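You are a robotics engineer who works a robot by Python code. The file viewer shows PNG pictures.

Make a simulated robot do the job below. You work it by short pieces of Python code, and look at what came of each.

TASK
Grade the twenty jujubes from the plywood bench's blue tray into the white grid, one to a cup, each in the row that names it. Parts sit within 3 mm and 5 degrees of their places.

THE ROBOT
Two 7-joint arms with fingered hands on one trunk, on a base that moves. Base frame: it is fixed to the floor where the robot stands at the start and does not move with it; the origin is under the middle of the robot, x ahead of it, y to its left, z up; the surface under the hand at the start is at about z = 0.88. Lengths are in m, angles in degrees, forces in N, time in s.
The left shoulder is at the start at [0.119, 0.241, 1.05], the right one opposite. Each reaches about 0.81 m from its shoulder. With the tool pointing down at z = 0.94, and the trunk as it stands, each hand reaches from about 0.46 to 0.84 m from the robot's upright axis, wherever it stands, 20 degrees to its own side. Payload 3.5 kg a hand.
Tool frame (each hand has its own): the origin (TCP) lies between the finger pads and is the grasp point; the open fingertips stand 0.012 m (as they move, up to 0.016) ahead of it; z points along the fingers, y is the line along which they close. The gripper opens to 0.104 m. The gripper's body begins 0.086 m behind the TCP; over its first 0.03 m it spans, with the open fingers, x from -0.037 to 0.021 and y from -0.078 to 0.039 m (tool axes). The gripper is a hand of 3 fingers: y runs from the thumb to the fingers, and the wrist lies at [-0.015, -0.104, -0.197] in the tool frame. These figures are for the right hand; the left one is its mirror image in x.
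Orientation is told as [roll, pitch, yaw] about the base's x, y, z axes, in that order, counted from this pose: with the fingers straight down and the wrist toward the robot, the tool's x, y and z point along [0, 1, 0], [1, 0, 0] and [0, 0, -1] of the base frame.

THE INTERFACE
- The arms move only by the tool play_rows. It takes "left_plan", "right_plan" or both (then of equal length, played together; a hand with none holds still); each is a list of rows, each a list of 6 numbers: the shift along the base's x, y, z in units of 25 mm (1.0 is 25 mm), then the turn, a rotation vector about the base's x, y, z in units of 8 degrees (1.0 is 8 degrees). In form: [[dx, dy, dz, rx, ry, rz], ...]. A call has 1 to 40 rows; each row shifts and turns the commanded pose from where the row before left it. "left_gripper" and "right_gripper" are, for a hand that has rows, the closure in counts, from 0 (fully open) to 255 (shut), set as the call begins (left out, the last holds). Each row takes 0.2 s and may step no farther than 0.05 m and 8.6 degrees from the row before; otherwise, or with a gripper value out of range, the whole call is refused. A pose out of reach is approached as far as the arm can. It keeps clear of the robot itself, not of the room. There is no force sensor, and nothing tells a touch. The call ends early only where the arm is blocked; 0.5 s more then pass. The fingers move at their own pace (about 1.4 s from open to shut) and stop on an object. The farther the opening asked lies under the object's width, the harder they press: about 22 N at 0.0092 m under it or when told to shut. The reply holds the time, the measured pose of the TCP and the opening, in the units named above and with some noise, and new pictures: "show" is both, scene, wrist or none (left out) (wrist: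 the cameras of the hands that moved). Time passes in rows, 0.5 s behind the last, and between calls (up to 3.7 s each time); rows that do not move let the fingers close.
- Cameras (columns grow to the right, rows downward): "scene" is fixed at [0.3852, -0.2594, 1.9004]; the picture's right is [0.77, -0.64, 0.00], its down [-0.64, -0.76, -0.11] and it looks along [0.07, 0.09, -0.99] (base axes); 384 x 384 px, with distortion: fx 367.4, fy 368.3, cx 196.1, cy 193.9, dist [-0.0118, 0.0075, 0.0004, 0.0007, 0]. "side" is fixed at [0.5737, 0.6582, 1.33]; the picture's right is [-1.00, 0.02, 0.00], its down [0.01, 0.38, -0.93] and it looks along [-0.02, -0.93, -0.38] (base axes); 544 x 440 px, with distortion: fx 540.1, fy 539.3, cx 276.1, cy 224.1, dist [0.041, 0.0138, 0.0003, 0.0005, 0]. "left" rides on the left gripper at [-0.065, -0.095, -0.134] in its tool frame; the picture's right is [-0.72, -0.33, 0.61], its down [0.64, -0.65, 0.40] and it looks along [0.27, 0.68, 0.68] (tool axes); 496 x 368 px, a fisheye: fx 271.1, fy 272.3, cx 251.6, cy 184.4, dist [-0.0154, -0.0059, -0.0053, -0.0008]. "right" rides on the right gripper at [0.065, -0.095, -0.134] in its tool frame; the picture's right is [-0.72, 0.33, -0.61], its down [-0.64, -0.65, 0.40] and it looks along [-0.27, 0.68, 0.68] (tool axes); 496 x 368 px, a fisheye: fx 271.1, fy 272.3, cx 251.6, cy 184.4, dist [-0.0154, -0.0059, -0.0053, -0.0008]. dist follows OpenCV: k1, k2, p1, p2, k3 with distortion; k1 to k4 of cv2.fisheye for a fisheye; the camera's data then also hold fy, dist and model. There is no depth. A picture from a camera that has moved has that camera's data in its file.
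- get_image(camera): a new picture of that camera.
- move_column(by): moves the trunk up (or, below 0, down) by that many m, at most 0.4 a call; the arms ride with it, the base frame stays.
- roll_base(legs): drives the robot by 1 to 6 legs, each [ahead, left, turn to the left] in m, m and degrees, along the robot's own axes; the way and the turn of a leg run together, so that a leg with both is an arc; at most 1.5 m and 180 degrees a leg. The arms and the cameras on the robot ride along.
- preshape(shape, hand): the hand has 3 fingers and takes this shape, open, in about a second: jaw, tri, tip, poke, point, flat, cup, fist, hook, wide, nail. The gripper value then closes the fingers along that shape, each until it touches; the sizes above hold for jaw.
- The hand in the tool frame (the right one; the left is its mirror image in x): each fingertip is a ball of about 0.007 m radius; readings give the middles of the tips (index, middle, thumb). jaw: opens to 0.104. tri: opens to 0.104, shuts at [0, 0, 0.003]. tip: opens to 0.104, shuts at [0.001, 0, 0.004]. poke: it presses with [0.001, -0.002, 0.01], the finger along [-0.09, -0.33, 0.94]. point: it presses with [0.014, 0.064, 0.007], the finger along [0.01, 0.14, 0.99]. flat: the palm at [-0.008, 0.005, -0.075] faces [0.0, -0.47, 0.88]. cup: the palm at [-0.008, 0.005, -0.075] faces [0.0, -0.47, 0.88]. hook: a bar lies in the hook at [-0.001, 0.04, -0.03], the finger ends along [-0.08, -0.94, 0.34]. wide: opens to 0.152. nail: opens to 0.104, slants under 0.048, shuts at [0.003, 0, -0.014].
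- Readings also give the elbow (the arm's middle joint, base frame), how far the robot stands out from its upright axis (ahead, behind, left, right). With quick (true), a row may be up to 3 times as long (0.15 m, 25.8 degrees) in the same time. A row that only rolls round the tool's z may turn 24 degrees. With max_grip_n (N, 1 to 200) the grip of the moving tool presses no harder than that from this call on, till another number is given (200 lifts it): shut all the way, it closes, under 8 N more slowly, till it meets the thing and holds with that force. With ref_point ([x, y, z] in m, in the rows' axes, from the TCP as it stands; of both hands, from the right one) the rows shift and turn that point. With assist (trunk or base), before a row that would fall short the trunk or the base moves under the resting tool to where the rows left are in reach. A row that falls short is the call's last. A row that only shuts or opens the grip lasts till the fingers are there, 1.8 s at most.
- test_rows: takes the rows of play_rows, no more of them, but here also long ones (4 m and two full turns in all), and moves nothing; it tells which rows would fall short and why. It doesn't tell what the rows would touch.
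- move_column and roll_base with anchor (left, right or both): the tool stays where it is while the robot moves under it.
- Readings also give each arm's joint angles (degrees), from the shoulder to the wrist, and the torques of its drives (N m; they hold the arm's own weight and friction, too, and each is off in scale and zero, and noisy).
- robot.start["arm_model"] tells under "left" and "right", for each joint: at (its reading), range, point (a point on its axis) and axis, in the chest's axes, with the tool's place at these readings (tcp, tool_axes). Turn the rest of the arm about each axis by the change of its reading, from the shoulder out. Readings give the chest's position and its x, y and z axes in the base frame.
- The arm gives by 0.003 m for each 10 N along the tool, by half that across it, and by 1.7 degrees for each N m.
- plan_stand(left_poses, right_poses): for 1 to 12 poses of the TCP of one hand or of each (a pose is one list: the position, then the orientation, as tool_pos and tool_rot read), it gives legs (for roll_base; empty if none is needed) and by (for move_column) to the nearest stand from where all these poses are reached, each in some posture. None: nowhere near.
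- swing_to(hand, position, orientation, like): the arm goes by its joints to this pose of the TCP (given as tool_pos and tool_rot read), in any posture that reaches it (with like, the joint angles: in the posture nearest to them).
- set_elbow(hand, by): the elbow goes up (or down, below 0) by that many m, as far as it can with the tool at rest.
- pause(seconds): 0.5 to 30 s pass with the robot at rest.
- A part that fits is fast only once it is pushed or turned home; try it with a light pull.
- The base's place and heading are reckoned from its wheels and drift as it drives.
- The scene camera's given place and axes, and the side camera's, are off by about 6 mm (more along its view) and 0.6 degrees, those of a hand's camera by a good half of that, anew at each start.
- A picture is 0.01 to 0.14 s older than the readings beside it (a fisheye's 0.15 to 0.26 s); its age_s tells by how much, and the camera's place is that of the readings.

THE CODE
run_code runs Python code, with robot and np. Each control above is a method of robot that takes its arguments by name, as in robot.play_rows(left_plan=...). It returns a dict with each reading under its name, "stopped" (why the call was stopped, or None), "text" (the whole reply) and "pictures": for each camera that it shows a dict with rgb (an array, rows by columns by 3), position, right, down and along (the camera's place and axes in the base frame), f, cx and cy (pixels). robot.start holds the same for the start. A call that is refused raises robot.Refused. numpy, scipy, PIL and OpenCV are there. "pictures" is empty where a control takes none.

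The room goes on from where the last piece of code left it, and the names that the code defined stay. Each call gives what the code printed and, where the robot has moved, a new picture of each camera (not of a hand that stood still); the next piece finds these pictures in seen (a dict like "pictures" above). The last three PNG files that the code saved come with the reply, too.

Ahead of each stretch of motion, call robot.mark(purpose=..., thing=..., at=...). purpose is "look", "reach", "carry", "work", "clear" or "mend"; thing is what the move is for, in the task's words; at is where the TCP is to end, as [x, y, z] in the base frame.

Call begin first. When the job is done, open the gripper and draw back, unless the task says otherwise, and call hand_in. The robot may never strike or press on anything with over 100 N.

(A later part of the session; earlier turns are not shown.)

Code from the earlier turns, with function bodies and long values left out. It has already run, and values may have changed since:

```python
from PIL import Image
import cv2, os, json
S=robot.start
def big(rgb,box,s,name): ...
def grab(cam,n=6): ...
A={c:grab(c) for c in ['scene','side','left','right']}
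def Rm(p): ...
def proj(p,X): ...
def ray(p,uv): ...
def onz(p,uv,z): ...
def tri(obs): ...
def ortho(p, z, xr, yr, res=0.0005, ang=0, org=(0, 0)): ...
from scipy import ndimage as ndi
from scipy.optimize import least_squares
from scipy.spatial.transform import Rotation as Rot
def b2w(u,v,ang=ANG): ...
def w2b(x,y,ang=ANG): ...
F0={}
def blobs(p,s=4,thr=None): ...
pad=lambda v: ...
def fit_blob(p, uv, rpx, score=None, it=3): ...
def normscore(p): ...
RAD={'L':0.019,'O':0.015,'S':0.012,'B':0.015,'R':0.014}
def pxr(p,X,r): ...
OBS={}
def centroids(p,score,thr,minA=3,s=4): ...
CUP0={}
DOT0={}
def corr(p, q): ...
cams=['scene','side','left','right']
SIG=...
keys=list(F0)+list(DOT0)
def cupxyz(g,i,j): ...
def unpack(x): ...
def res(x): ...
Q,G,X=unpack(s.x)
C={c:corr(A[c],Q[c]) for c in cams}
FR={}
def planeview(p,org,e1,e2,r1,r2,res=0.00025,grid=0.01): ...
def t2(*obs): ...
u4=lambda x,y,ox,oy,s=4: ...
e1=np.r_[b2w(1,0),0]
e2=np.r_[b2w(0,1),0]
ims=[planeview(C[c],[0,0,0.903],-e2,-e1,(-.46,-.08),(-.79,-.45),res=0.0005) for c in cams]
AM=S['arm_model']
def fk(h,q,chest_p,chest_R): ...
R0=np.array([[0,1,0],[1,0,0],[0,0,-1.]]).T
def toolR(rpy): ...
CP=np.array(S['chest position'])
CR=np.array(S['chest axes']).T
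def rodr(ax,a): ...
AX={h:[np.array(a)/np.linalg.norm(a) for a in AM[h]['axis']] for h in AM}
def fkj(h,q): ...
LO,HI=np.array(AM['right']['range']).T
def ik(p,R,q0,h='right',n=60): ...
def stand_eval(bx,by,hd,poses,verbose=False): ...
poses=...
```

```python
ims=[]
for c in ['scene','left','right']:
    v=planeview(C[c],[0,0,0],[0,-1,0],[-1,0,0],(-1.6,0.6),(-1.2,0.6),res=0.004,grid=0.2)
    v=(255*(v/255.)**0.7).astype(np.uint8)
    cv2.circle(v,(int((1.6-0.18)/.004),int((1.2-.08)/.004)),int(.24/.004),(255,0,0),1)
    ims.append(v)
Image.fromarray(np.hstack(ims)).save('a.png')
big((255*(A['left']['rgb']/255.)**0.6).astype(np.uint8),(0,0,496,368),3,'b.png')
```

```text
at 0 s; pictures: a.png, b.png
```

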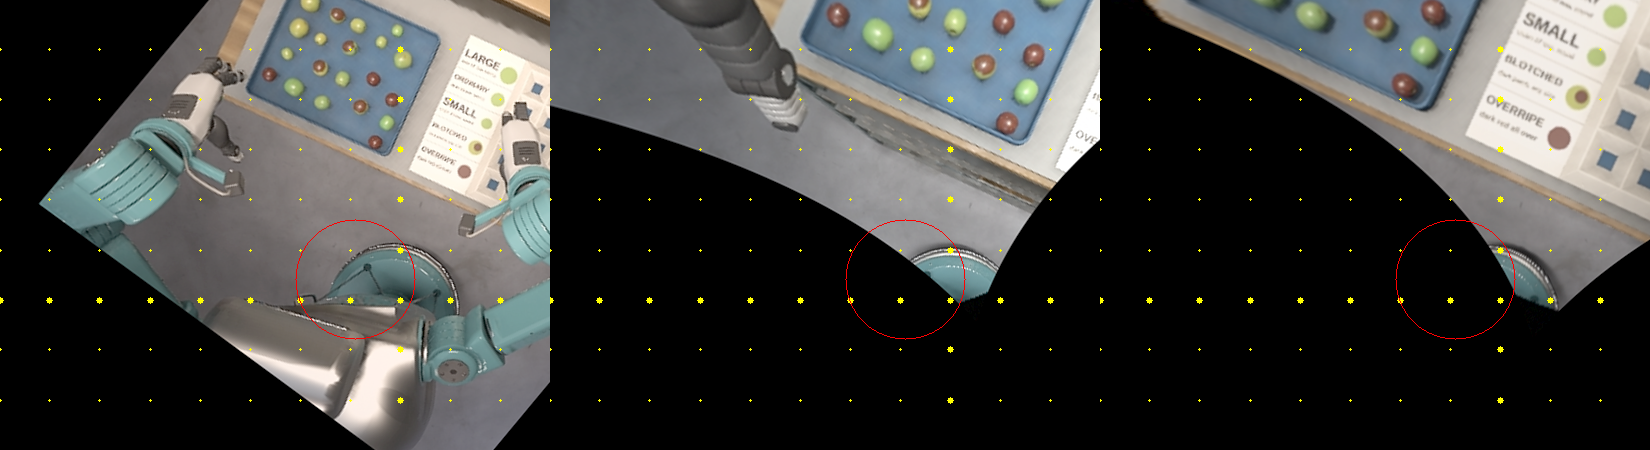

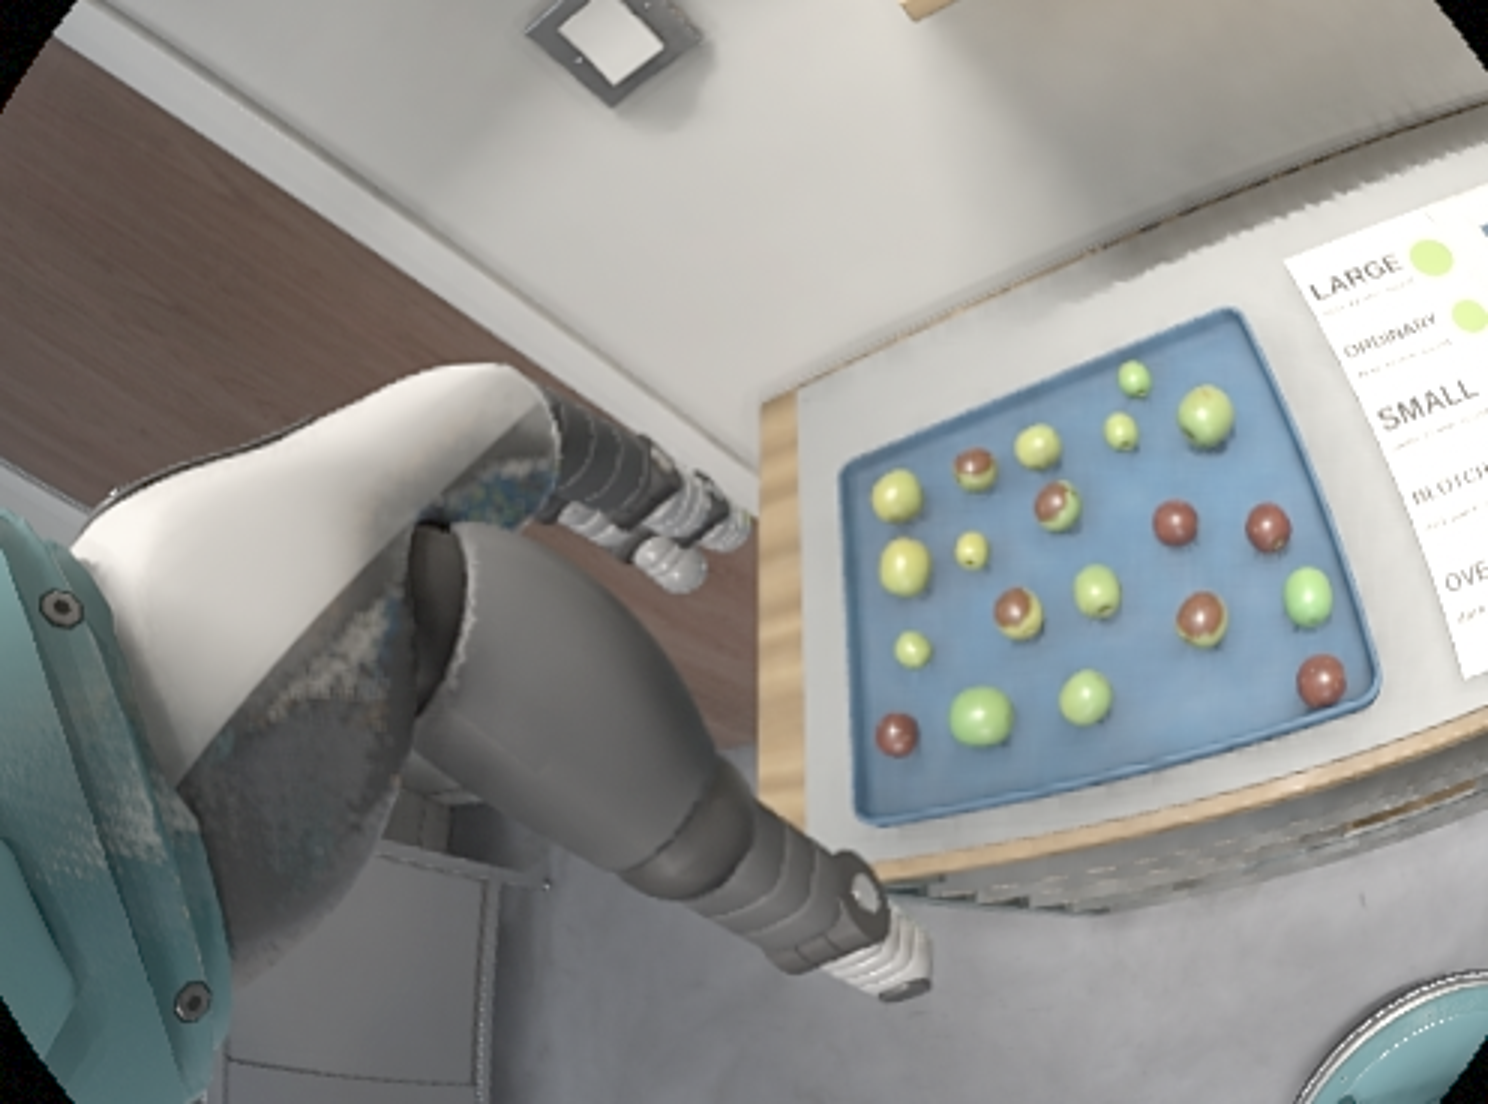

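```python
VIEWS=[dict(stand=0,pics=A,rd=S)]
tgt=np.array([0.075,0.18]);Rz=lambda d:Rot.from_euler('z',d,degrees=True).as_matrix()
leg=(Rz(5)@np.r_[tgt,0])[:2]
robot.mark(purpose='reach',thing='jujubes in the blue tray',at=(np.r_[tgt,0]+Rz(-10)@np.array(S['right_tool_pos'])).round(3).tolist())
r=robot.roll_base(legs=[[float(leg[0]),float(leg[1]),-10.0]])
print(r['text'])
```

```text
time_s: 2.0
left_tool_pos: [0.5905, 0.1578, 1.2161]
left_tool_rot: [0.0, 0.0, -10.0]
left_grip_width: 0.1035
left_shape: jaw
left_fingertips: [[-0.0059, 0.0583, 0.0034], [0.0112, 0.0582, 0.0038], [-0.0003, -0.0589, 0.0017]]
left_joint angles: [141.4, 14.5, -63.4, 77.3, 82.1, -115.2, 60.7]
left_joint torques: [9.88, 0.69, 3.66, -0.81, -0.48, 0.22, 0.05]
left_elbow: [0.4751, 0.4023, 1.2331]
right_tool_pos: [0.4713, -0.2276, 1.1643]
right_tool_rot: [0.1, -0.1, -10.1]
right_grip_width: 0.1037
right_shape: jaw
right_fingertips: [[0.0064, 0.0587, 0.0027], [-0.0114, 0.0591, 0.0041], [-0.0001, -0.0584, 0.0016]]
right_joint angles: [133.6, 60.9, -56.8, 103.4, 91.2, -115.2, 41.4]
right_joint torques: [8.53, -3.27, 3.5, -1.35, -0.33, 0.56, 0.03]
right_elbow: [0.2454, -0.3505, 1.1436]
trunk travel left (down, up): [-0.15, 0.604]
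robot x, y, heading: [0.0789, 0.1805, -9.9]
stands out: [0.586, 0.24, 0.366, 0.566]
chest position: [0.1748, 0.1619, 1.0564]
chest axes: [[0.9459, -0.1676, -0.2778], [0.1745, 0.9847, 0.0003], [0.2735, -0.0487, 0.9606]]
at 2 s; pictures: scene, right, left, side
```

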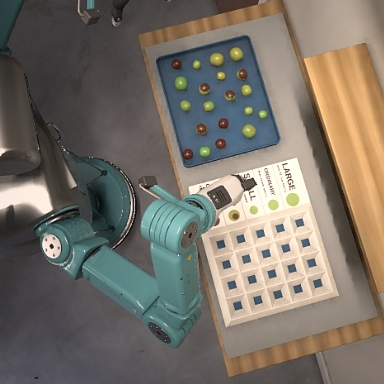

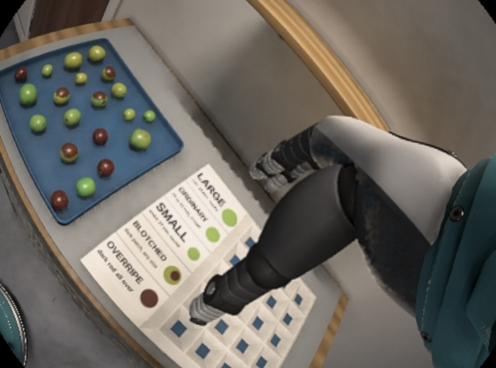

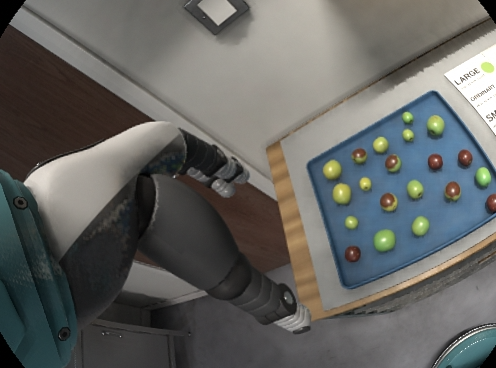

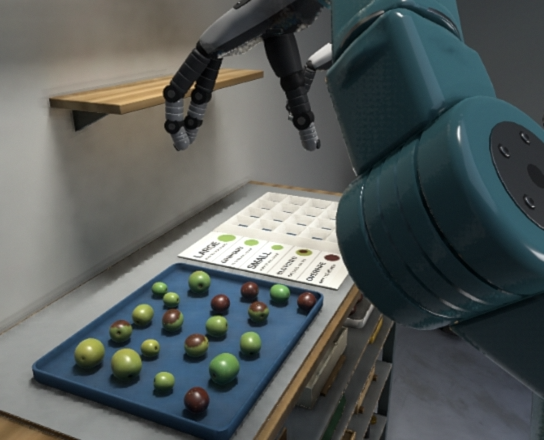

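```python
def grab(cam,n=6):
    ps=[robot.get_image(camera=cam) for i in range(n)]
    global LASTIMG; LASTIMG=ps[-1]
    ps=[r['pictures'][cam] for r in ps]
    p=dict(ps[-1]); p['rgb']=np.clip(np.mean([q['rgb'] for q in ps],0)+.5,0,255).astype(np.uint8)
    for k in ('position','right','down','along'): p[k]=np.mean([q[k] for q in ps],0)
    p['psd']=np.std([q['position'] for q in ps],0)
    return p
A1={c:grab(c) for c in cams}
print({k:v for k,v in LASTIMG.items() if k!='pictures'})
print(A1['right']['psd'],A1['right']['position'],seen['right']['position'])
PTS={k:X[k].copy() for k in keys}
def pt(k): return cupxyz(G,int(k[1]),int(k[2])) if k[0]=='C' else PTS[k]
def observe(p,c,names,show=True,tol=4,zoom=3):
    pc=corr(p,Q[c]);o={};im=p['rgb'].astype(float);ns=normscore(p)
    v=cv2.resize(p['rgb'],None,fx=zoom,fy=zoom,interpolation=cv2.INTER_CUBIC);Hh,Ww=im.shape[:2]
    ce=centroids(p,im[...,2]-im[...,0],5);de=centroids(p,-im[...,2]/ndi.maximum_filter(im[...,2],41),-0.72,minA=8)
    for k in names:
        Y=pt(k)
        if (Y-pc['position'])@pc['along']<0.02: continue
        uv=proj(pc,Y)[0];rp=pxr(pc,Y,RAD.get(k[0],.014))
        if not(rp+3<uv[0]<Ww-rp-3 and rp+3<uv[1]<Hh-rp-3): continue
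        if k[0] in 'CD':
            e=ce if k[0]=='C' else de
            if len(e)==0: continue
            d=np.hypot(*(e[:,:2]-uv).T);i=d.argmin()
            hs=0.0098 if k[0]=='C' else [.0183,.0145,.0118,.0158,.015][int(k[1])]*0.886
            ar=cv2.contourArea(proj(pc,Y+np.array([[1,1,0],[1,-1,0],[-1,-1,0],[-1,1,0]])*hs).astype(np.float32))
            if d[i]>tol or not 0.78<e[i,2]/ar<1.35: continue
            cc=e[i,:2]
        else:
            cc,q,pts=fit_blob(p,uv,rp,ns,it=3)
            d=pts-cc;a=np.arctan2(d[:,1],d[:,0]);rs=np.hypot(*d.T)-(q[2]+q[3]*np.cos(2*a)+q[4]*np.sin(2*a))
            if np.hypot(*(cc-uv))>tol or np.mean(abs(rs)<max(.6,rp*.05))<0.8 or not .8<q[2]/rp<1.3: continue
            cv2.circle(v,tuple(map(int,(cc+.5)*zoom)),int(q[2]*zoom),(255,255,255),1)
        o[k]=cc;cv2.circle(v,tuple(map(int,(cc+.5)*zoom)),2,(255,0,255),-1)
    return o,v
ALLK=keys+list(CUP0)
OB=[dict(c=c,stand=0,p=A[c],o={k:uv for (cc,k),uv in OBS.items() if cc==c}) for c in cams]
for c,fn in (('scene','a'),('left','b'),('right','c')):
    o,v=observe(A1[c],c,ALLK if c!='scene' else list(CUP0),tol=6);OB.append(dict(c=c,stand=1,p=A1[c],o=o));Image.fromarray(v).save(fn+'.png')
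    print(c,len(o),np.mean([proj(corr(A1[c],Q[c]),pt(k))[0]-uv for k,uv in o.items()],0))
```

```text
{'stopped': None, 'text': 'taken', 'taken': ''}
[0. 0. 0.] [ 0.3895 -0.148   1.2988] [ 0.3895 -0.148   1.2988]
scene 20 [-0.04277126  0.02758796]
left 19 [0.48327414 0.64378475]
right 36 [-0.37137505  1.14038126]
at 2 s; pictures: a.png, b.png, c.png
```

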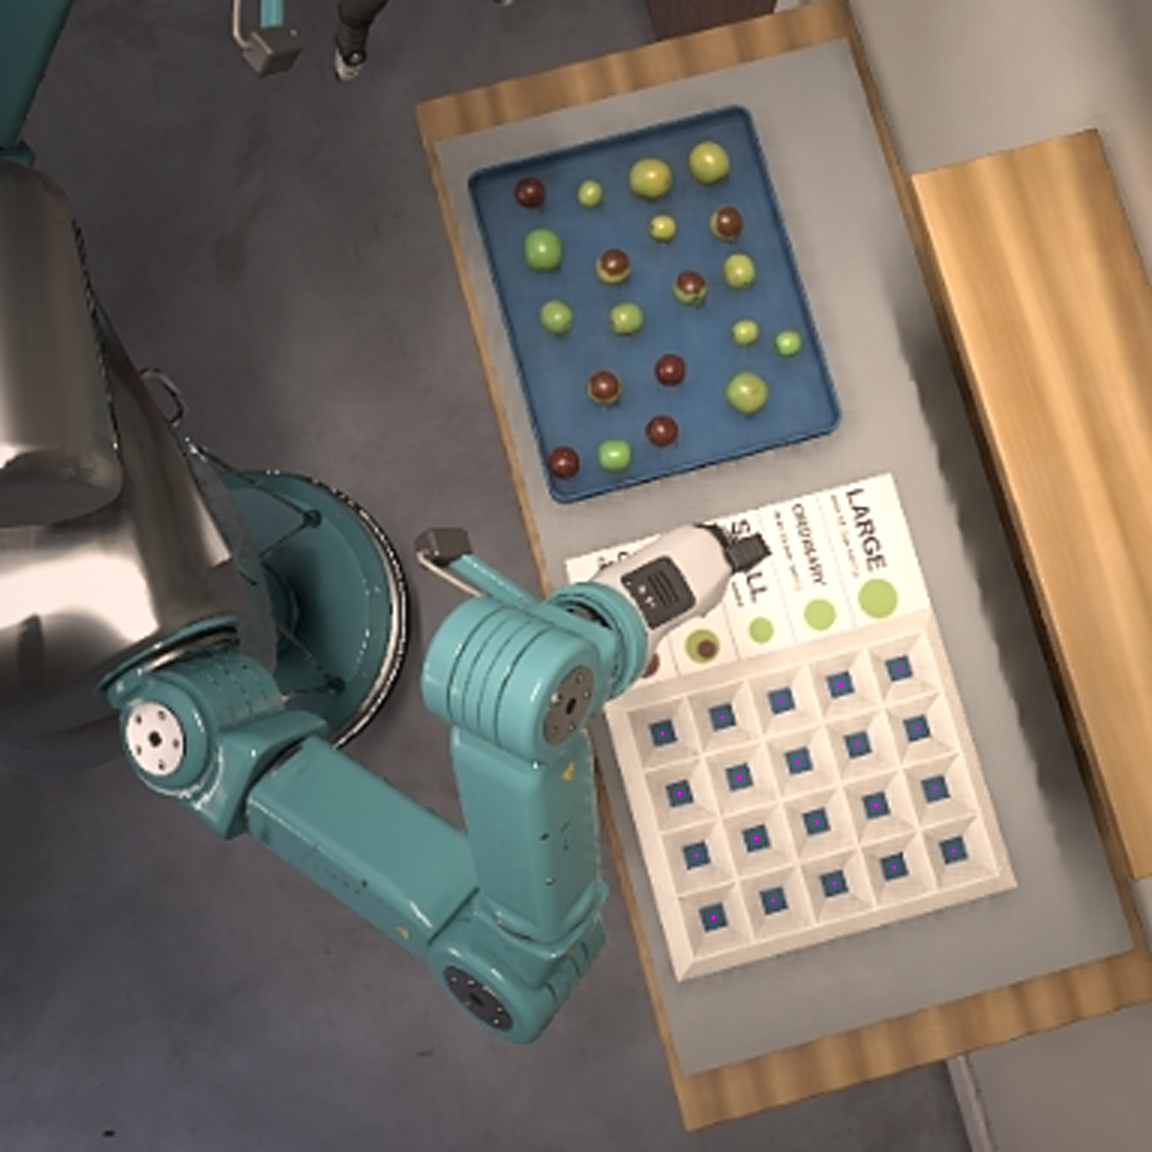

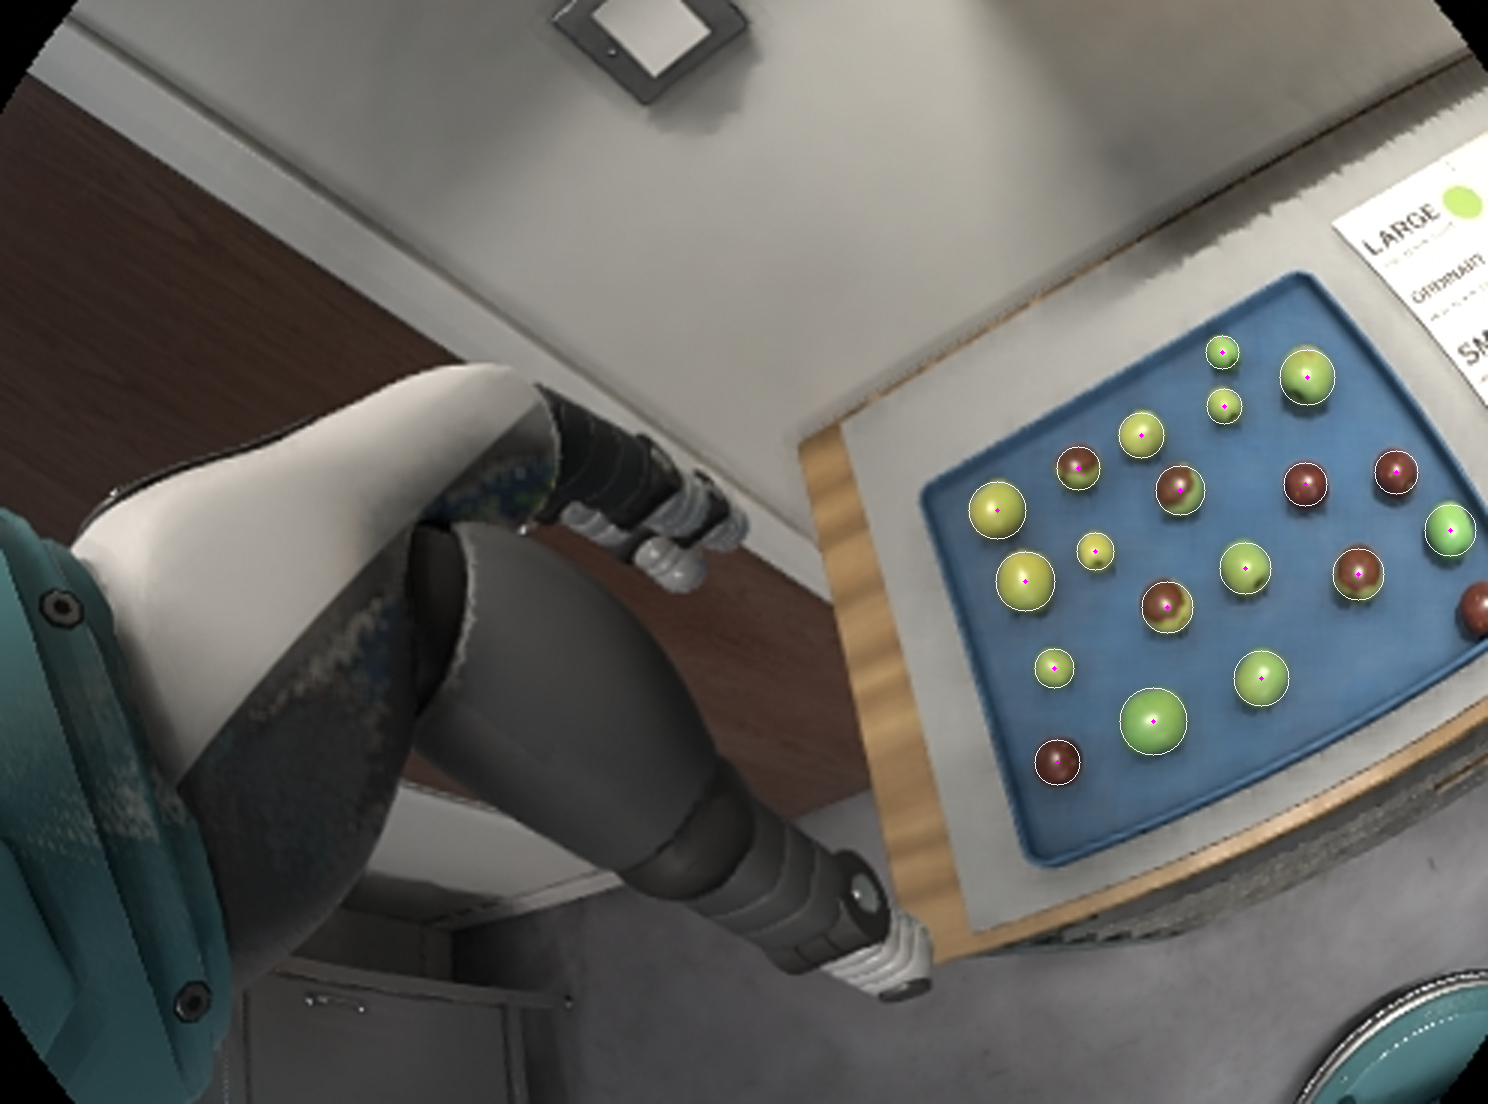

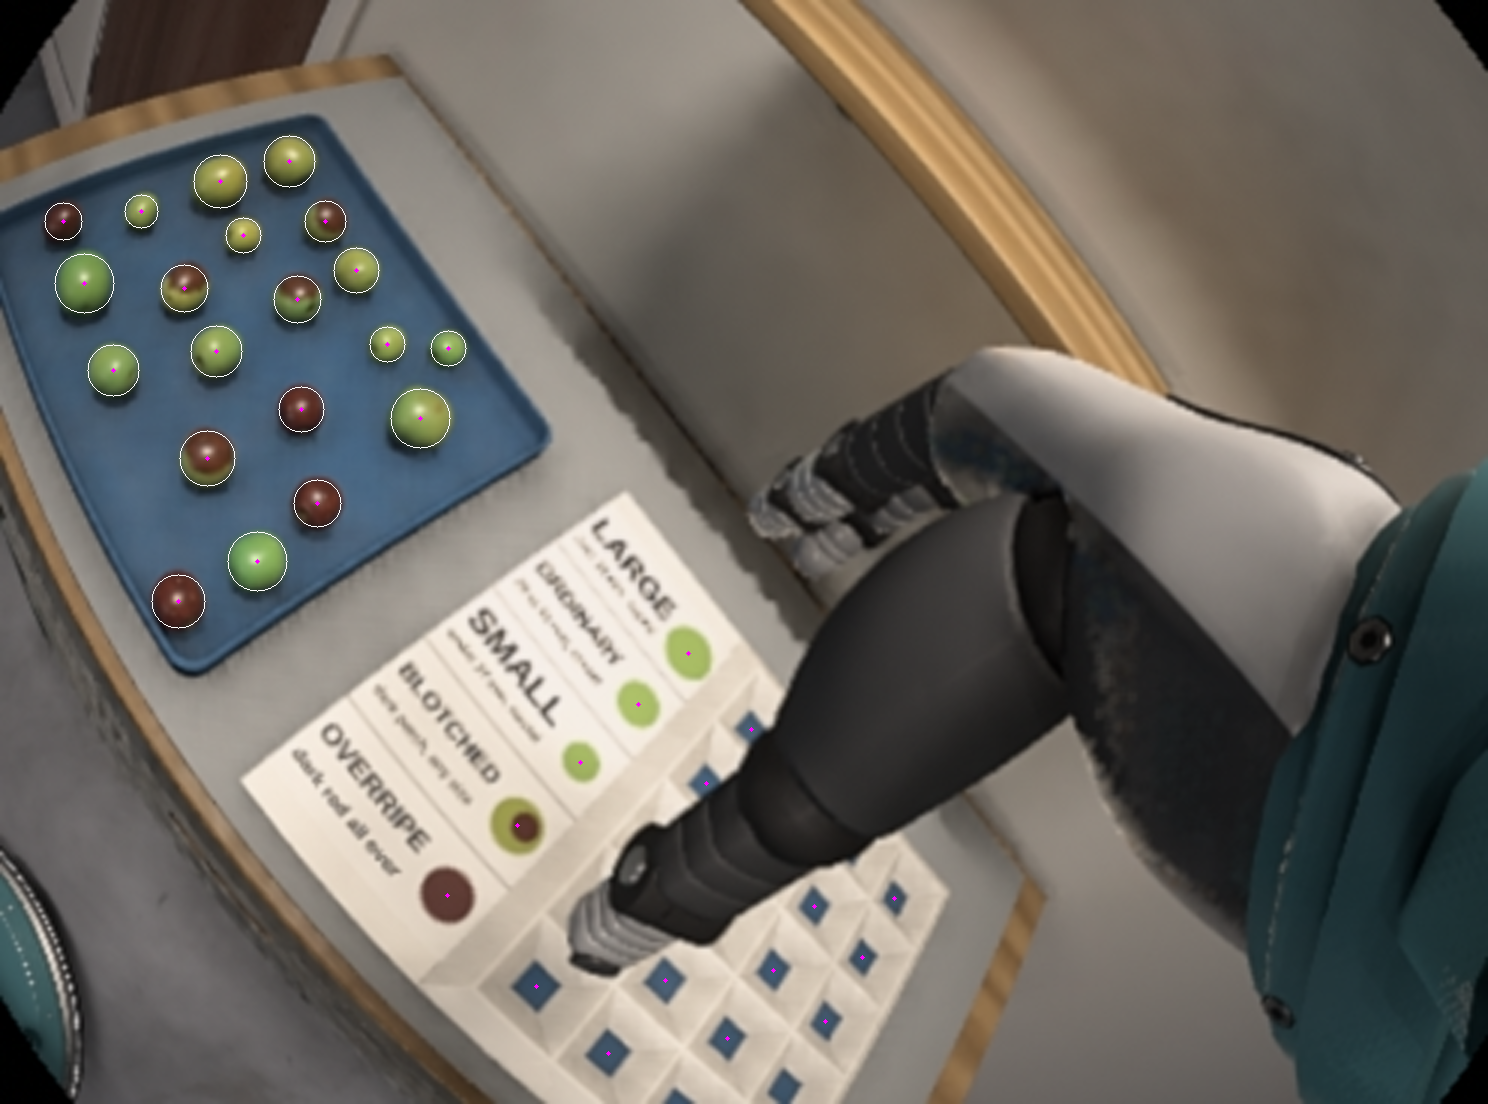

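```python
for k in ('C00','C10'): OB[-1]['o'].pop(k,None)
def shift(p,t,rv,about=None):
    R=Rot.from_rotvec(rv).as_matrix();o=dict(p);c=p['position'] if about is None else np.array(about,float)
    o['position']=R@(p['position']-c)+c+t
    for k in ('right','down','along'): o[k]=R@p[k]
    return o
EXTRA=[]  # (camera, picture, world point, uv, sigma px)
OFF=np.zeros(3)
def bundle(verbose=True):
    global Q,G,PTS,OFF,C
    hv=[i for i,b in enumerate(OB) if b['c'] in('left','right')]
    n0=32+3*len(keys)
    def un(x): return {c:x[6*i:6*i+6] for i,c in enumerate(cams)},x[24:29],x[29:32],dict(zip(keys,x[32:n0].reshape(-1,3))),dict(zip(hv,x[n0:].reshape(-1,6)))
    def view(b,i,Q_,off,N):
        p=corr(b['p'],Q_[b['c']])
        if b['stand']==0 or b['c'] in('scene','side'): p=shift(p,[off[0],off[1],0],[0,0,off[2]],[0,0,0])
        if i in N: p=shift(p,N[i][:3],N[i][3:])
        return p
    def res(x):
        Q_,g,off,X_,N=un(x);r=[]
        for i,b in enumerate(OB):
            if not b['o']: continue
            p=view(b,i,Q_,off,N)
            Y=np.array([cupxyz(g,int(k[1]),int(k[2])) if k[0]=='C' else X_[k] for k in b['o']])
            sg=np.maximum(0.15 if b['c']!='side' else 0.25,0.0003*p['f']/np.linalg.norm(Y-p['position'],axis=1))
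            r.append(((proj(p,Y)-np.array(list(b['o'].values())))/sg[:,None]).ravel())
        for c,pp,Y,uv,sg in EXTRA:
            r.append((proj(view(dict(c=c,p=pp,stand=1),-1,Q_,off,N),Y)[0]-uv)/sg)
        for c in cams: r.append(Q_[c]/SIG[c])
        r.append(off/[.003,.003,.005])
        for i in hv: r.append(N[i]/([.0005]*3+[.001]*3))
        zs=np.array([X_[k][2] for k in DOT0]);r.append((zs-zs.mean())/0.0002)
        fz=np.array([X_[k][2]-{'L':.0178,'O':.014,'S':.011,'B':.014,'R':.0135}[k[0]] for k in F0]);r.append((fz-fz.mean())/0.0006)
        return np.concatenate(r)
    x0=np.r_[np.concatenate([Q[c] for c in cams]),G,OFF,np.array([PTS[k] for k in keys]).ravel(),np.zeros(6*len(hv))]
    s=least_squares(res,x0,loss='soft_l1',x_scale=0.001)
    old=dict(PTS);oG=G.copy()
    Q,G,OFF,PTS,N=un(s.x);sd=np.sqrt(np.diag(np.linalg.inv(s.jac.T@s.jac)))
    C={c:view(dict(c=c,p=A[c],stand=0),-1,Q,OFF,N) for c in cams}
    if verbose:
        print('rms',np.sqrt(np.mean(s.fun**2)).round(2),'off',OFF.round(4))
        for c in cams: print(c,(Q[c][:3]*1000).round(1),np.degrees(Q[c][3:]).round(2))
        print('grid',G.round(4),'shift',((G-oG)[:3]*1e3).round(1),'sd',(sd[24:27]*1e3).round(1))
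        print('fruit shift',(np.mean([PTS[k]-old[k] for k in F0],0)*1e3).round(1),'sd',(sd[32+18:35+18]*1e3).round(1))
        print('view noise',[(np.r_[N[i][:3]*1e3,np.degrees(N[i][3:])]).round(2).tolist() for i in hv[-3:]])
bundle()
DIA={'L1':35,'L2':35,'L3':35,'L4':34,'O1':27.6,'O2':28,'O3':28,'O4':28,'S1':22,'S2':21.3,'S3':21.3,'S4':21.5,'B1':28,'B2':28,'B3':28,'B4':28,'R1':25.5,'R2':25.5,'R3':25.5,'R4':25.8}
AZ={'L1':-69,'L2':-48,'L3':67,'L4':-77,'O1':74,'O2':-24,'O3':-82,'O4':-36,'S1':17,'S2':-39,'S3':-23,'S4':-37,'B1':84,'B2':87,'B3':3,'B4':-70,'R1':-62,'R2':0,'R3':-26,'R4':57}
def width(k,yaw):
    a=DIA[k]/1e3;b=a*1.11;d=np.radians(yaw-AZ[k]);return np.hypot(a*np.sin(d),b*np.cos(d))
def tips2d(c,yaw,w):
    y=np.array([np.cos(np.radians(yaw)),np.sin(np.radians(yaw))]);x=np.array([-y[1],y[0]])
    h=w/2+.0073
    T=[c+y*h+x*(.0064+.001),c+y*h+x*(-.0114+.001),c-y*h+x*.001]
    Kn=[c+y*(h+.007)+x*.009,c+y*(h+.007)-x*.013,c-y*(h+.003)]
    return np.array(T),np.array(Kn)
RIM=(0.486,0.757,0.116,0.434)
def clear(k,yaw,left,extra=0.012):
    T,Kn=tips2d(PTS[k][:2],yaw,width(k,yaw)+extra);m=0.03
    for n in left:
        if n==k: continue
        rn=DIA[n]/2e3*1.08
        m=min(m,np.linalg.norm(T-PTS[n][:2],axis=1).min()-rn-.008,np.linalg.norm(Kn-PTS[n][:2],axis=1).min()-rn-.008+(0 if n[0]=='L' else .003))
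    B=np.array([w2b(*t) for t in T])
    return min(m,(B[:,0]-RIM[0]).min()-.007,(RIM[1]-B[:,0]).min()-.007,(B[:,1]-RIM[2]).min()-.007,(RIM[3]-B[:,1]).min()-.007)
ys=np.arange(-60,71,10)
print('    ',ys)
for k in F0: print(k,np.array([clear(k,y,F0)*1e3 for y in ys]).round(0).astype(int),'| alone',np.array([clear(k,y,[])*1e3 for y in ys]).round(0).astype(int))
```

```text
rms 0.51 off [ 0.0018 -0.0011  0.0015]
scene [-1.4  0.2 -0. ] [0.08 0.21 0.04]
side [ 0.7 -1.5  2.8] [-0.09 -0.08 -0.13]
left [-0.9 -0.4  5.1] [-0.3  -0.03 -0.02]
right [0.  1.1 0.2] [-0.1   0.18  0.05]
grid [ 0.495  -0.4417  0.89   -0.4306  0.0562] shift [ 2.5 -0.   0.9] sd [2.6 3.5 3.9]
fruit shift [ 1.5 -0.6  1. ] sd [2.4 1.9 3.6]
view noise [[0.09, 0.08, 0.03, 0.02, 0.0, -0.0], [0.1, 0.12, -0.04, -0.0, -0.0, 0.01], [-0.14, -0.09, -0.05, -0.03, 0.0, -0.01]]
     [-60 -50 -40 -30 -20 -10   0  10  20  30  40  50  60  70]
L1 [ 9  3 -1 -4 -4 -1  3  8 10 12 10  9  7  6] | alone [ 9  7  6  7  7  6  7  8 10 12 10  9  9  8]
L2 [ -1  -7 -10  -9  -7 -10 -10  -6   0   7   4   0  -3  -3] | alone [21 26 30 30 30 26 21 17 14 12 10  9  9  9]
L3 [ 9 11  8  8 10 13 14 16 14  8  3  1  3  2] | alone [18 15 14 12 12 13 14 16 20 23 28 30 30 30]
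L4 [12 16 20 18 13 10  9 12  8  5  5  7  4  2] | alone [12 16 20 26 30 30 28 23 19 15 12 10  8  7]
O1 [11  7  3  0 -1  0  2  5  3 -2 -7 -9 -7 -6] | alone [15 14 14 14 14 13 13 13 15 17 20 24 29 30]
O2 [ 8 12 12 10 10 12  9  9  7  1 -3 -4 -2 -1] | alone [30 30 30 30 30 30 30 30 30 30 30 30 30 30]
O3 [ 8  9 11  9  8 10 13 15 10  6  3  2  4  2] | alone [16 13 11 11 11 11 13 15 18 21 25 30 30 29]
O4 [ -9  -6  -3  -7  -6  -2  -6  -7  -4  -6  -8 -10 -11 -11] | alone [ -9  -6  -2   3   8  10   5   1  -3  -6  -8 -10 -11 -11]
S1 [ 2 -1 -1  0 -1 -3 -3  0  4  9 11 11 12 12] | alone [22 26 30 30 28 24 20 17 14 12 11 11 12 12]
S2 [  7   7   8   8   6   6   8   3  -3  -7 -11 -12 -10  -9] | alone [30 30 30 30 30 30 30 30 30 30 30 30 30 30]
S3 [-6 -2 -8 -9 -6 -1  4  8 10  8  7  6  7  6] | alone [28 27 27 27 27 26 26 26 28 30 30 30 30 30]
S4 [ -8  -9 -10  -9  -9 -10 -10 -10  -8  -6  -3   0   4   8] | alone [ -8  -9 -10  -9  -9 -10 -10 -10  -8  -6  -3   0   4   8]
B1 [ 6 11 11 12 12 11 11 11  9  3  0 -2 -4 -4] | alone [13 11 11 12 12 11 11 11 13 15 18 22 27 30]
B2 [ 3 -2 -6 -6 -3 -5 -7 -6 -1  4  9 14 13 14] | alone [30 30 30 30 30 30 30 30 30 30 30 30 30 30]
B3 [10 10 11 12  9  8 11  9  7  9  6  3  1  1] | alone [30 30 30 30 30 30 30 30 30 30 30 30 30 30]
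B4 [11 10  9 10 11  9  9 11 14 15 14 12 12 14] | alone [30 30 30 30 30 30 30 30 30 30 30 30 30 30]
R1 [ 5  5  8  6  4  6  4  1 -2 -4 -5 -6 -5 -6] | alone [ 5  9 13 17 12  8  4  1 -2 -4 -5 -6 -5 -6]
R2 [14 12 10 11 13 15 17 18 14 11 10 11 12  9] | alone [30 30 30 30 30 30 30 30 30 30 30 30 30 30]
R3 [ 2  5  5  2 -1 -2 -1  2  6  5  3  1  0  0] | alone [ 2  5  8 13 17 20 16 12  8  5  3  1  0  0]
R4 [-14 -16 -18 -19 -19 -19 -17 -15 -13 -10  -6  -5  -6  -6] | alone [-14 -16 -18 -19 -19 -19 -17 -15 -13 -10  -6  -5  -6  -6]
at 2 s; pictures: none, as the robot has not moved
```

```python
RD=r
cp=np.array(r['chest position']);cr=np.array(r['chest axes']).T
def margin(p,yaw,R=None,q0=[100,40,-70,80,60,-80,40]):
    q,e,pts=ik(cr.T@(np.array(p)-cp),cr.T@(toolR([0,0,yaw]) if R is None else R),q0,n=40)
    mg=np.minimum(q-LO,HI-q);mg[3]=min(q[3]-15,144-q[3])
    return (mg.min() if e<.002 else -99),q,cp+cr@pts[3]
yc=np.arange(-85,36,15);print('   ',yc)
for i in range(5):
    for j in (0,3):
        print(i,j,np.array([min(margin([*cupxyz(G,i,j)[:2],z],y)[0] for z in(0.91,0.965)) for y in yc]).round(0).astype(int))
yc=np.arange(-50,71,15);print('   ',yc)
for k in F0: print(k,np.array([min(margin([*PTS[k][:2],z],y)[0] for z in(0.91,0.965)) for y in yc]).round(0).astype(int))
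```

```text
[-85 -70 -55 -40 -25 -10   5  20  35]
0 0 [16 20 26 32 37 39 38 31 -3]
0 3 [ 25  30  36  36  27   1 -99 -99 -99]
1 0 [13 16 21 28 34 38 38 34 28]
1 3 [ 18  25  31  37  39  37  27 -99 -99]
2 0 [ 9 11 16 24 32 38 40 37 30]
2 3 [13 21 30 37 40 39 33 23 13]
3 0 [ 4  6 12 19 21 26 31 38 34]
3 3 [ 9 21 31 39 41 43 37 28 16]
4 0 [-99   0   7   7  10  14  19  26  33]
4 3 [15 25 26 29 30 32 35 32 22]
    [-50 -35 -20  -5  10  25  40  55  70]
L1 [-99 -99 -99  13  14  -3 -99 -99 -99]
L2 [-99  11  19  24  27  28  27  21 -99]
L3 [19 23 25 28 32 37 40 42 40]
L4 [21 24 28 33 38 40 38 34 26]
O1 [ 20  25  30  36  40  42  35  17 -99]
O2 [21 23 26 29 34 38 40 40 35]
O3 [21 23 25 28 29 31 35 41 39]
O4 [19 19 16 16 18 22 27 34 34]
S1 [ 8 16 22 27 30 32 33 31 27]
S2 [17 23 27 33 37 38 37 34 19]
S3 [20 24 29 34 39 41 40 34 16]
S4 [ 21  26  32  37  41  41  33  11 -99]
B1 [ -3  19  26  30  32  32  21 -99 -99]
B2 [20 23 27 32 37 41 41 38 31]
B3 [20 23 26 30 34 39 41 41 37]
B4 [21 23 24 24 25 28 33 39 36]
R1 [ 6 13 20 25 29 31 33 32 30]
R2 [21 23 26 30 35 39 40 37 32]
R3 [20 22 25 27 29 34 39 37 32]
R4 [15 10  7  7  8 11 16 22 29]
at 2 s; pictures: none, as the robot has not moved
```

```python
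def pose(h='right'): return np.array(RD[h+'_tool_pos']),toolR(RD[h+'_tool_rot'])
def rows_from(Ps,Rs):
    return [[*map(float,(Ps[i+1]-Ps[i])/.025),*map(float,np.degrees(Rot.from_matrix(Rs[i+1]@Rs[i].T).as_rotvec())/8)] for i in range(len(Ps)-1)]
def slerp(Ra,Rb,t): return Rot.from_rotvec(Rot.from_matrix(Rb@Ra.T).as_rotvec()*t).as_matrix()@Ra
def bez(ctrl,t):
    P_=[np.array(c,float) for c in ctrl]
    while len(P_)>1: P_=[a*(1-t)+b*t for a,b in zip(P_[:-1],P_[1:])]
    return P_[0]
def smooth_rows(h,ctrl,R1,n):
    p0,Ra=pose(h);t=np.linspace(0,1,n+1);s=0.4*t+0.6*(3*t**2-2*t**3)
    return rows_from([bez([p0]+ctrl,x) for x in s],[slerp(Ra,R1,x) for x in s])
def cnt(w): return int(round(np.clip(255*(1-w/0.104),0,255)))
def brief(r):
    print('t',r['time_s'],'stop',r['stopped'],'pos',r['right_tool_pos'],'rot',r['right_tool_rot'],'w',r['right_grip_width'],'elbow',r['right_elbow'],'q',r['right_joint angles'])
pre=np.r_[PTS['B4'][:2],0.955]
Lr=smooth_rows('left',[[0.56,0.36,1.17],[0.53,0.47,0.98]],toolR([0,0,-10]),13)
Rr=smooth_rows('right',[pre+[0,0,0.08],pre],toolR([0,0,20]),13)
print(np.linalg.norm(np.array(Lr)[:,:3],axis=1).max()*.025,np.linalg.norm(np.array(Rr)[:,:3],axis=1).max()*.025)
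t=robot.test_rows(left_plan=Lr,right_plan=Rr);print(t['text'])
```

```text
0.039553024505137424 0.035806078154818316
every row is in reach
left fingertips at the last pose, as now bent (base frame): [[0.586, 0.454, 0.978], [0.59, 0.471, 0.977], [0.472, 0.481, 0.979]]
right fingertips at the last pose, as now bent (base frame): [[0.642, -0.015, 0.952], [0.649, -0.031, 0.951], [0.534, -0.061, 0.953]]
at 2 s; pictures: scene, side
```

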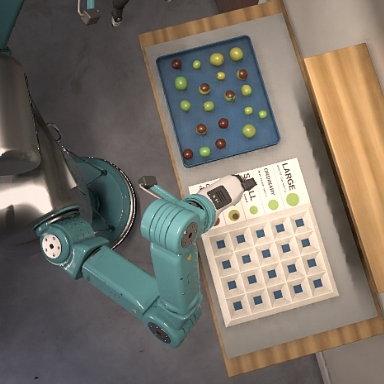

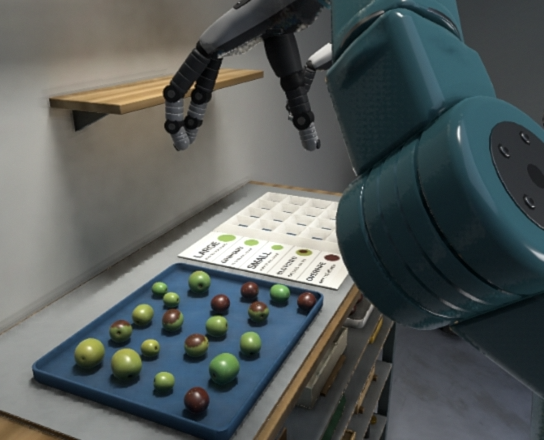

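```python
robot.mark(purpose='reach',thing='blotched jujube',at=PTS['B4'].round(3).tolist())
RD=robot.play_rows(left_plan=Lr,right_plan=Rr,right_gripper=cnt(0.043))
print(RD['text']);print(pre)
```

```text
time_s: 5.1
left_tool_pos: [0.5293, 0.4699, 0.9819]
left_tool_rot: [0.0, 0.0, -10.1]
left_grip_width: 0.1035
left_shape: jaw
left_fingertips: [[-0.0059, 0.0583, 0.0034], [0.0112, 0.0582, 0.0038], [-0.0003, -0.0589, 0.0017]]
left_joint angles: [126.8, 98.5, -75.6, 139.5, 90.2, -87.1, 41.3]
left_joint torques: [1.83, -3.27, 3.94, -0.8, -0.36, 0.36, 0.04]
left_elbow: [0.2707, 0.696, 1.0541]
right_tool_pos: [0.5891, -0.0417, 0.9557]
right_tool_rot: [-0.3, 0.4, 20.1]
right_grip_width: 0.0433
right_shape: jaw
right_fingertips: [[0.0057, 0.0274, 0.0038], [-0.0107, 0.028, 0.0037], [-0.0002, -0.0292, 0.0034]]
right_joint angles: [109.3, 45.5, -73.9, 115.1, 76.2, -77.5, 40.4]
right_joint torques: [12.56, 0.6, 5.92, -0.44, -0.29, 0.53, 0.09]
right_elbow: [0.3443, -0.3101, 1.0732]
left joints allow a turn about the tool's z of: [210.0, -40.0]
right joints allow a turn about the tool's z of: [170.0, -170.0]
trunk travel left (down, up): [-0.15, 0.604]
robot x, y, heading: [0.0791, 0.1808, -9.9]
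stands out: [0.608, 0.24, 0.609, 0.504]
chest position: [0.1737, 0.1624, 1.0575]
chest axes: [[0.9464, -0.1679, -0.276], [0.1746, 0.9846, 0.0001], [0.2717, -0.0482, 0.9612]]
[ 0.58997893 -0.0405556   0.955     ]
at 5 s; pictures: scene, right, left, side
```

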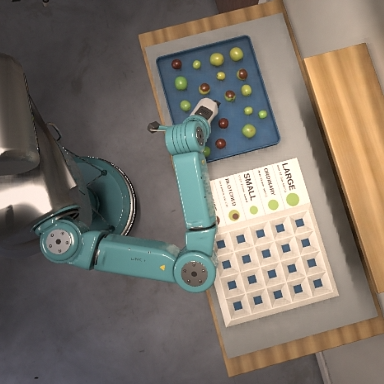

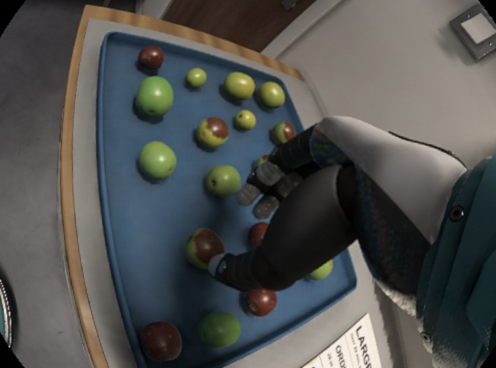

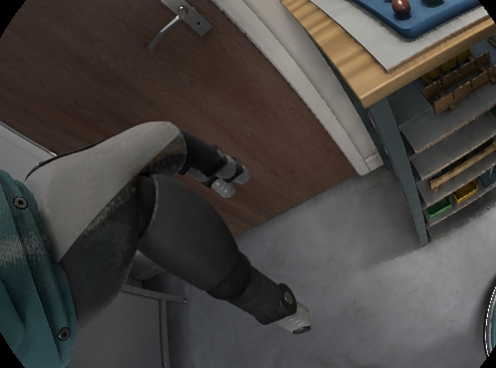

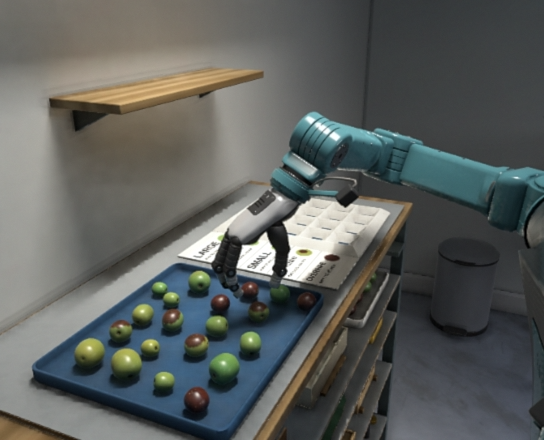

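```python
A2={c:grab(c) for c in ('right','side','scene')}
o,v=observe(A2['right'],'right',['R1','L3','O3','S1','L2','L1','S2','B3','O2','R4','O4'],tol=10)
print({k:(proj(corr(A2['right'],Q['right']),pt(k))[0]-uv).round(1).tolist() for k,uv in o.items()})
OB.append(dict(c='right',stand=1,p=A2['right'],o=o))
bundle()
def tipsW(rd): return np.array(rd['right_tool_pos'])+np.array(rd['right_fingertips'])@toolR(rd['right_tool_rot']).T
def overlay(p,pc,Ws,rs,box,z,gam=0.6):
    v=cv2.resize(p['rgb'][box[1]:box[3],box[0]:box[2]],None,fx=z,fy=z,interpolation=cv2.INTER_CUBIC)
    v=(255*(v/255.)**gam).astype(np.uint8)
    for W,r_ in zip(Ws,rs):
        d=W-pc['position'];d/=np.linalg.norm(d);a=np.cross(d,[0,0,1.]);a/=np.linalg.norm(a);b=np.cross(d,a)
        t=np.linspace(0,2*np.pi,40)[:,None]
        uv=proj(pc,W+r_*(np.cos(t)*a+np.sin(t)*b))
        cv2.polylines(v,[((uv-box[:2]+.5)*z).astype(np.int32)],True,(255,0,0),1)
    return v
T=tipsW(RD)
Image.fromarray(overlay(A2['right'],corr(A2['right'],Q['right']),list(T)+[PTS['B4'],PTS['R4'],PTS['O4']],[.007]*3+[.0145,.013,.0145],np.array([110,130,350,368]),5)).save('a.png')
Image.fromarray(overlay(A2['side'],C['side'],list(T)+[PTS['B4']],[.007]*3+[.0145],np.array([200,200,330,330]),9)).save('b.png')
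RD2=RD
```

```text
{'R1': [2.3, 0.9], 'L3': [2.8, 0.8], 'O3': [3.1, 0.6], 'S1': [2.5, 0.6], 'L2': [1.9, 1.1], 'L1': [1.7, 1.0], 'S2': [2.3, 0.8], 'B3': [2.2, 1.2], 'O2': [3.7, 0.4], 'R4': [2.7, 0.1], 'O4': [4.1, -0.1]}
rms 0.55 off [ 0.0012 -0.0011  0.0019]
scene [-0.9  2.4 -2.1] [0.06 0.16 0.  ]
side [ 2.7 -1.6  2.8] [-0.09 -0.1  -0.17]
left [ 0.3 -0.4  3. ] [-0.38 -0.01 -0.02]
right [ 1.3  3.6 -0.7] [-0.11  0.13  0.01]
grid [ 0.4929 -0.444   0.8892 -0.4292  0.0563] shift [-2.1 -2.3 -0.8] sd [2.1 2.2 3.1]
fruit shift [-2.2 -1.  -0.7] sd [1.8 1.6 2.7]
view noise [[-0.01, 0.14, -0.07, -0.0, 0.01, 0.01], [-0.37, 0.03, -0.01, -0.02, 0.0, 0.01], [0.33, -0.14, -0.03, -0.02, 0.0, -0.03]]
at 5 s; pictures: a.png, b.png
```

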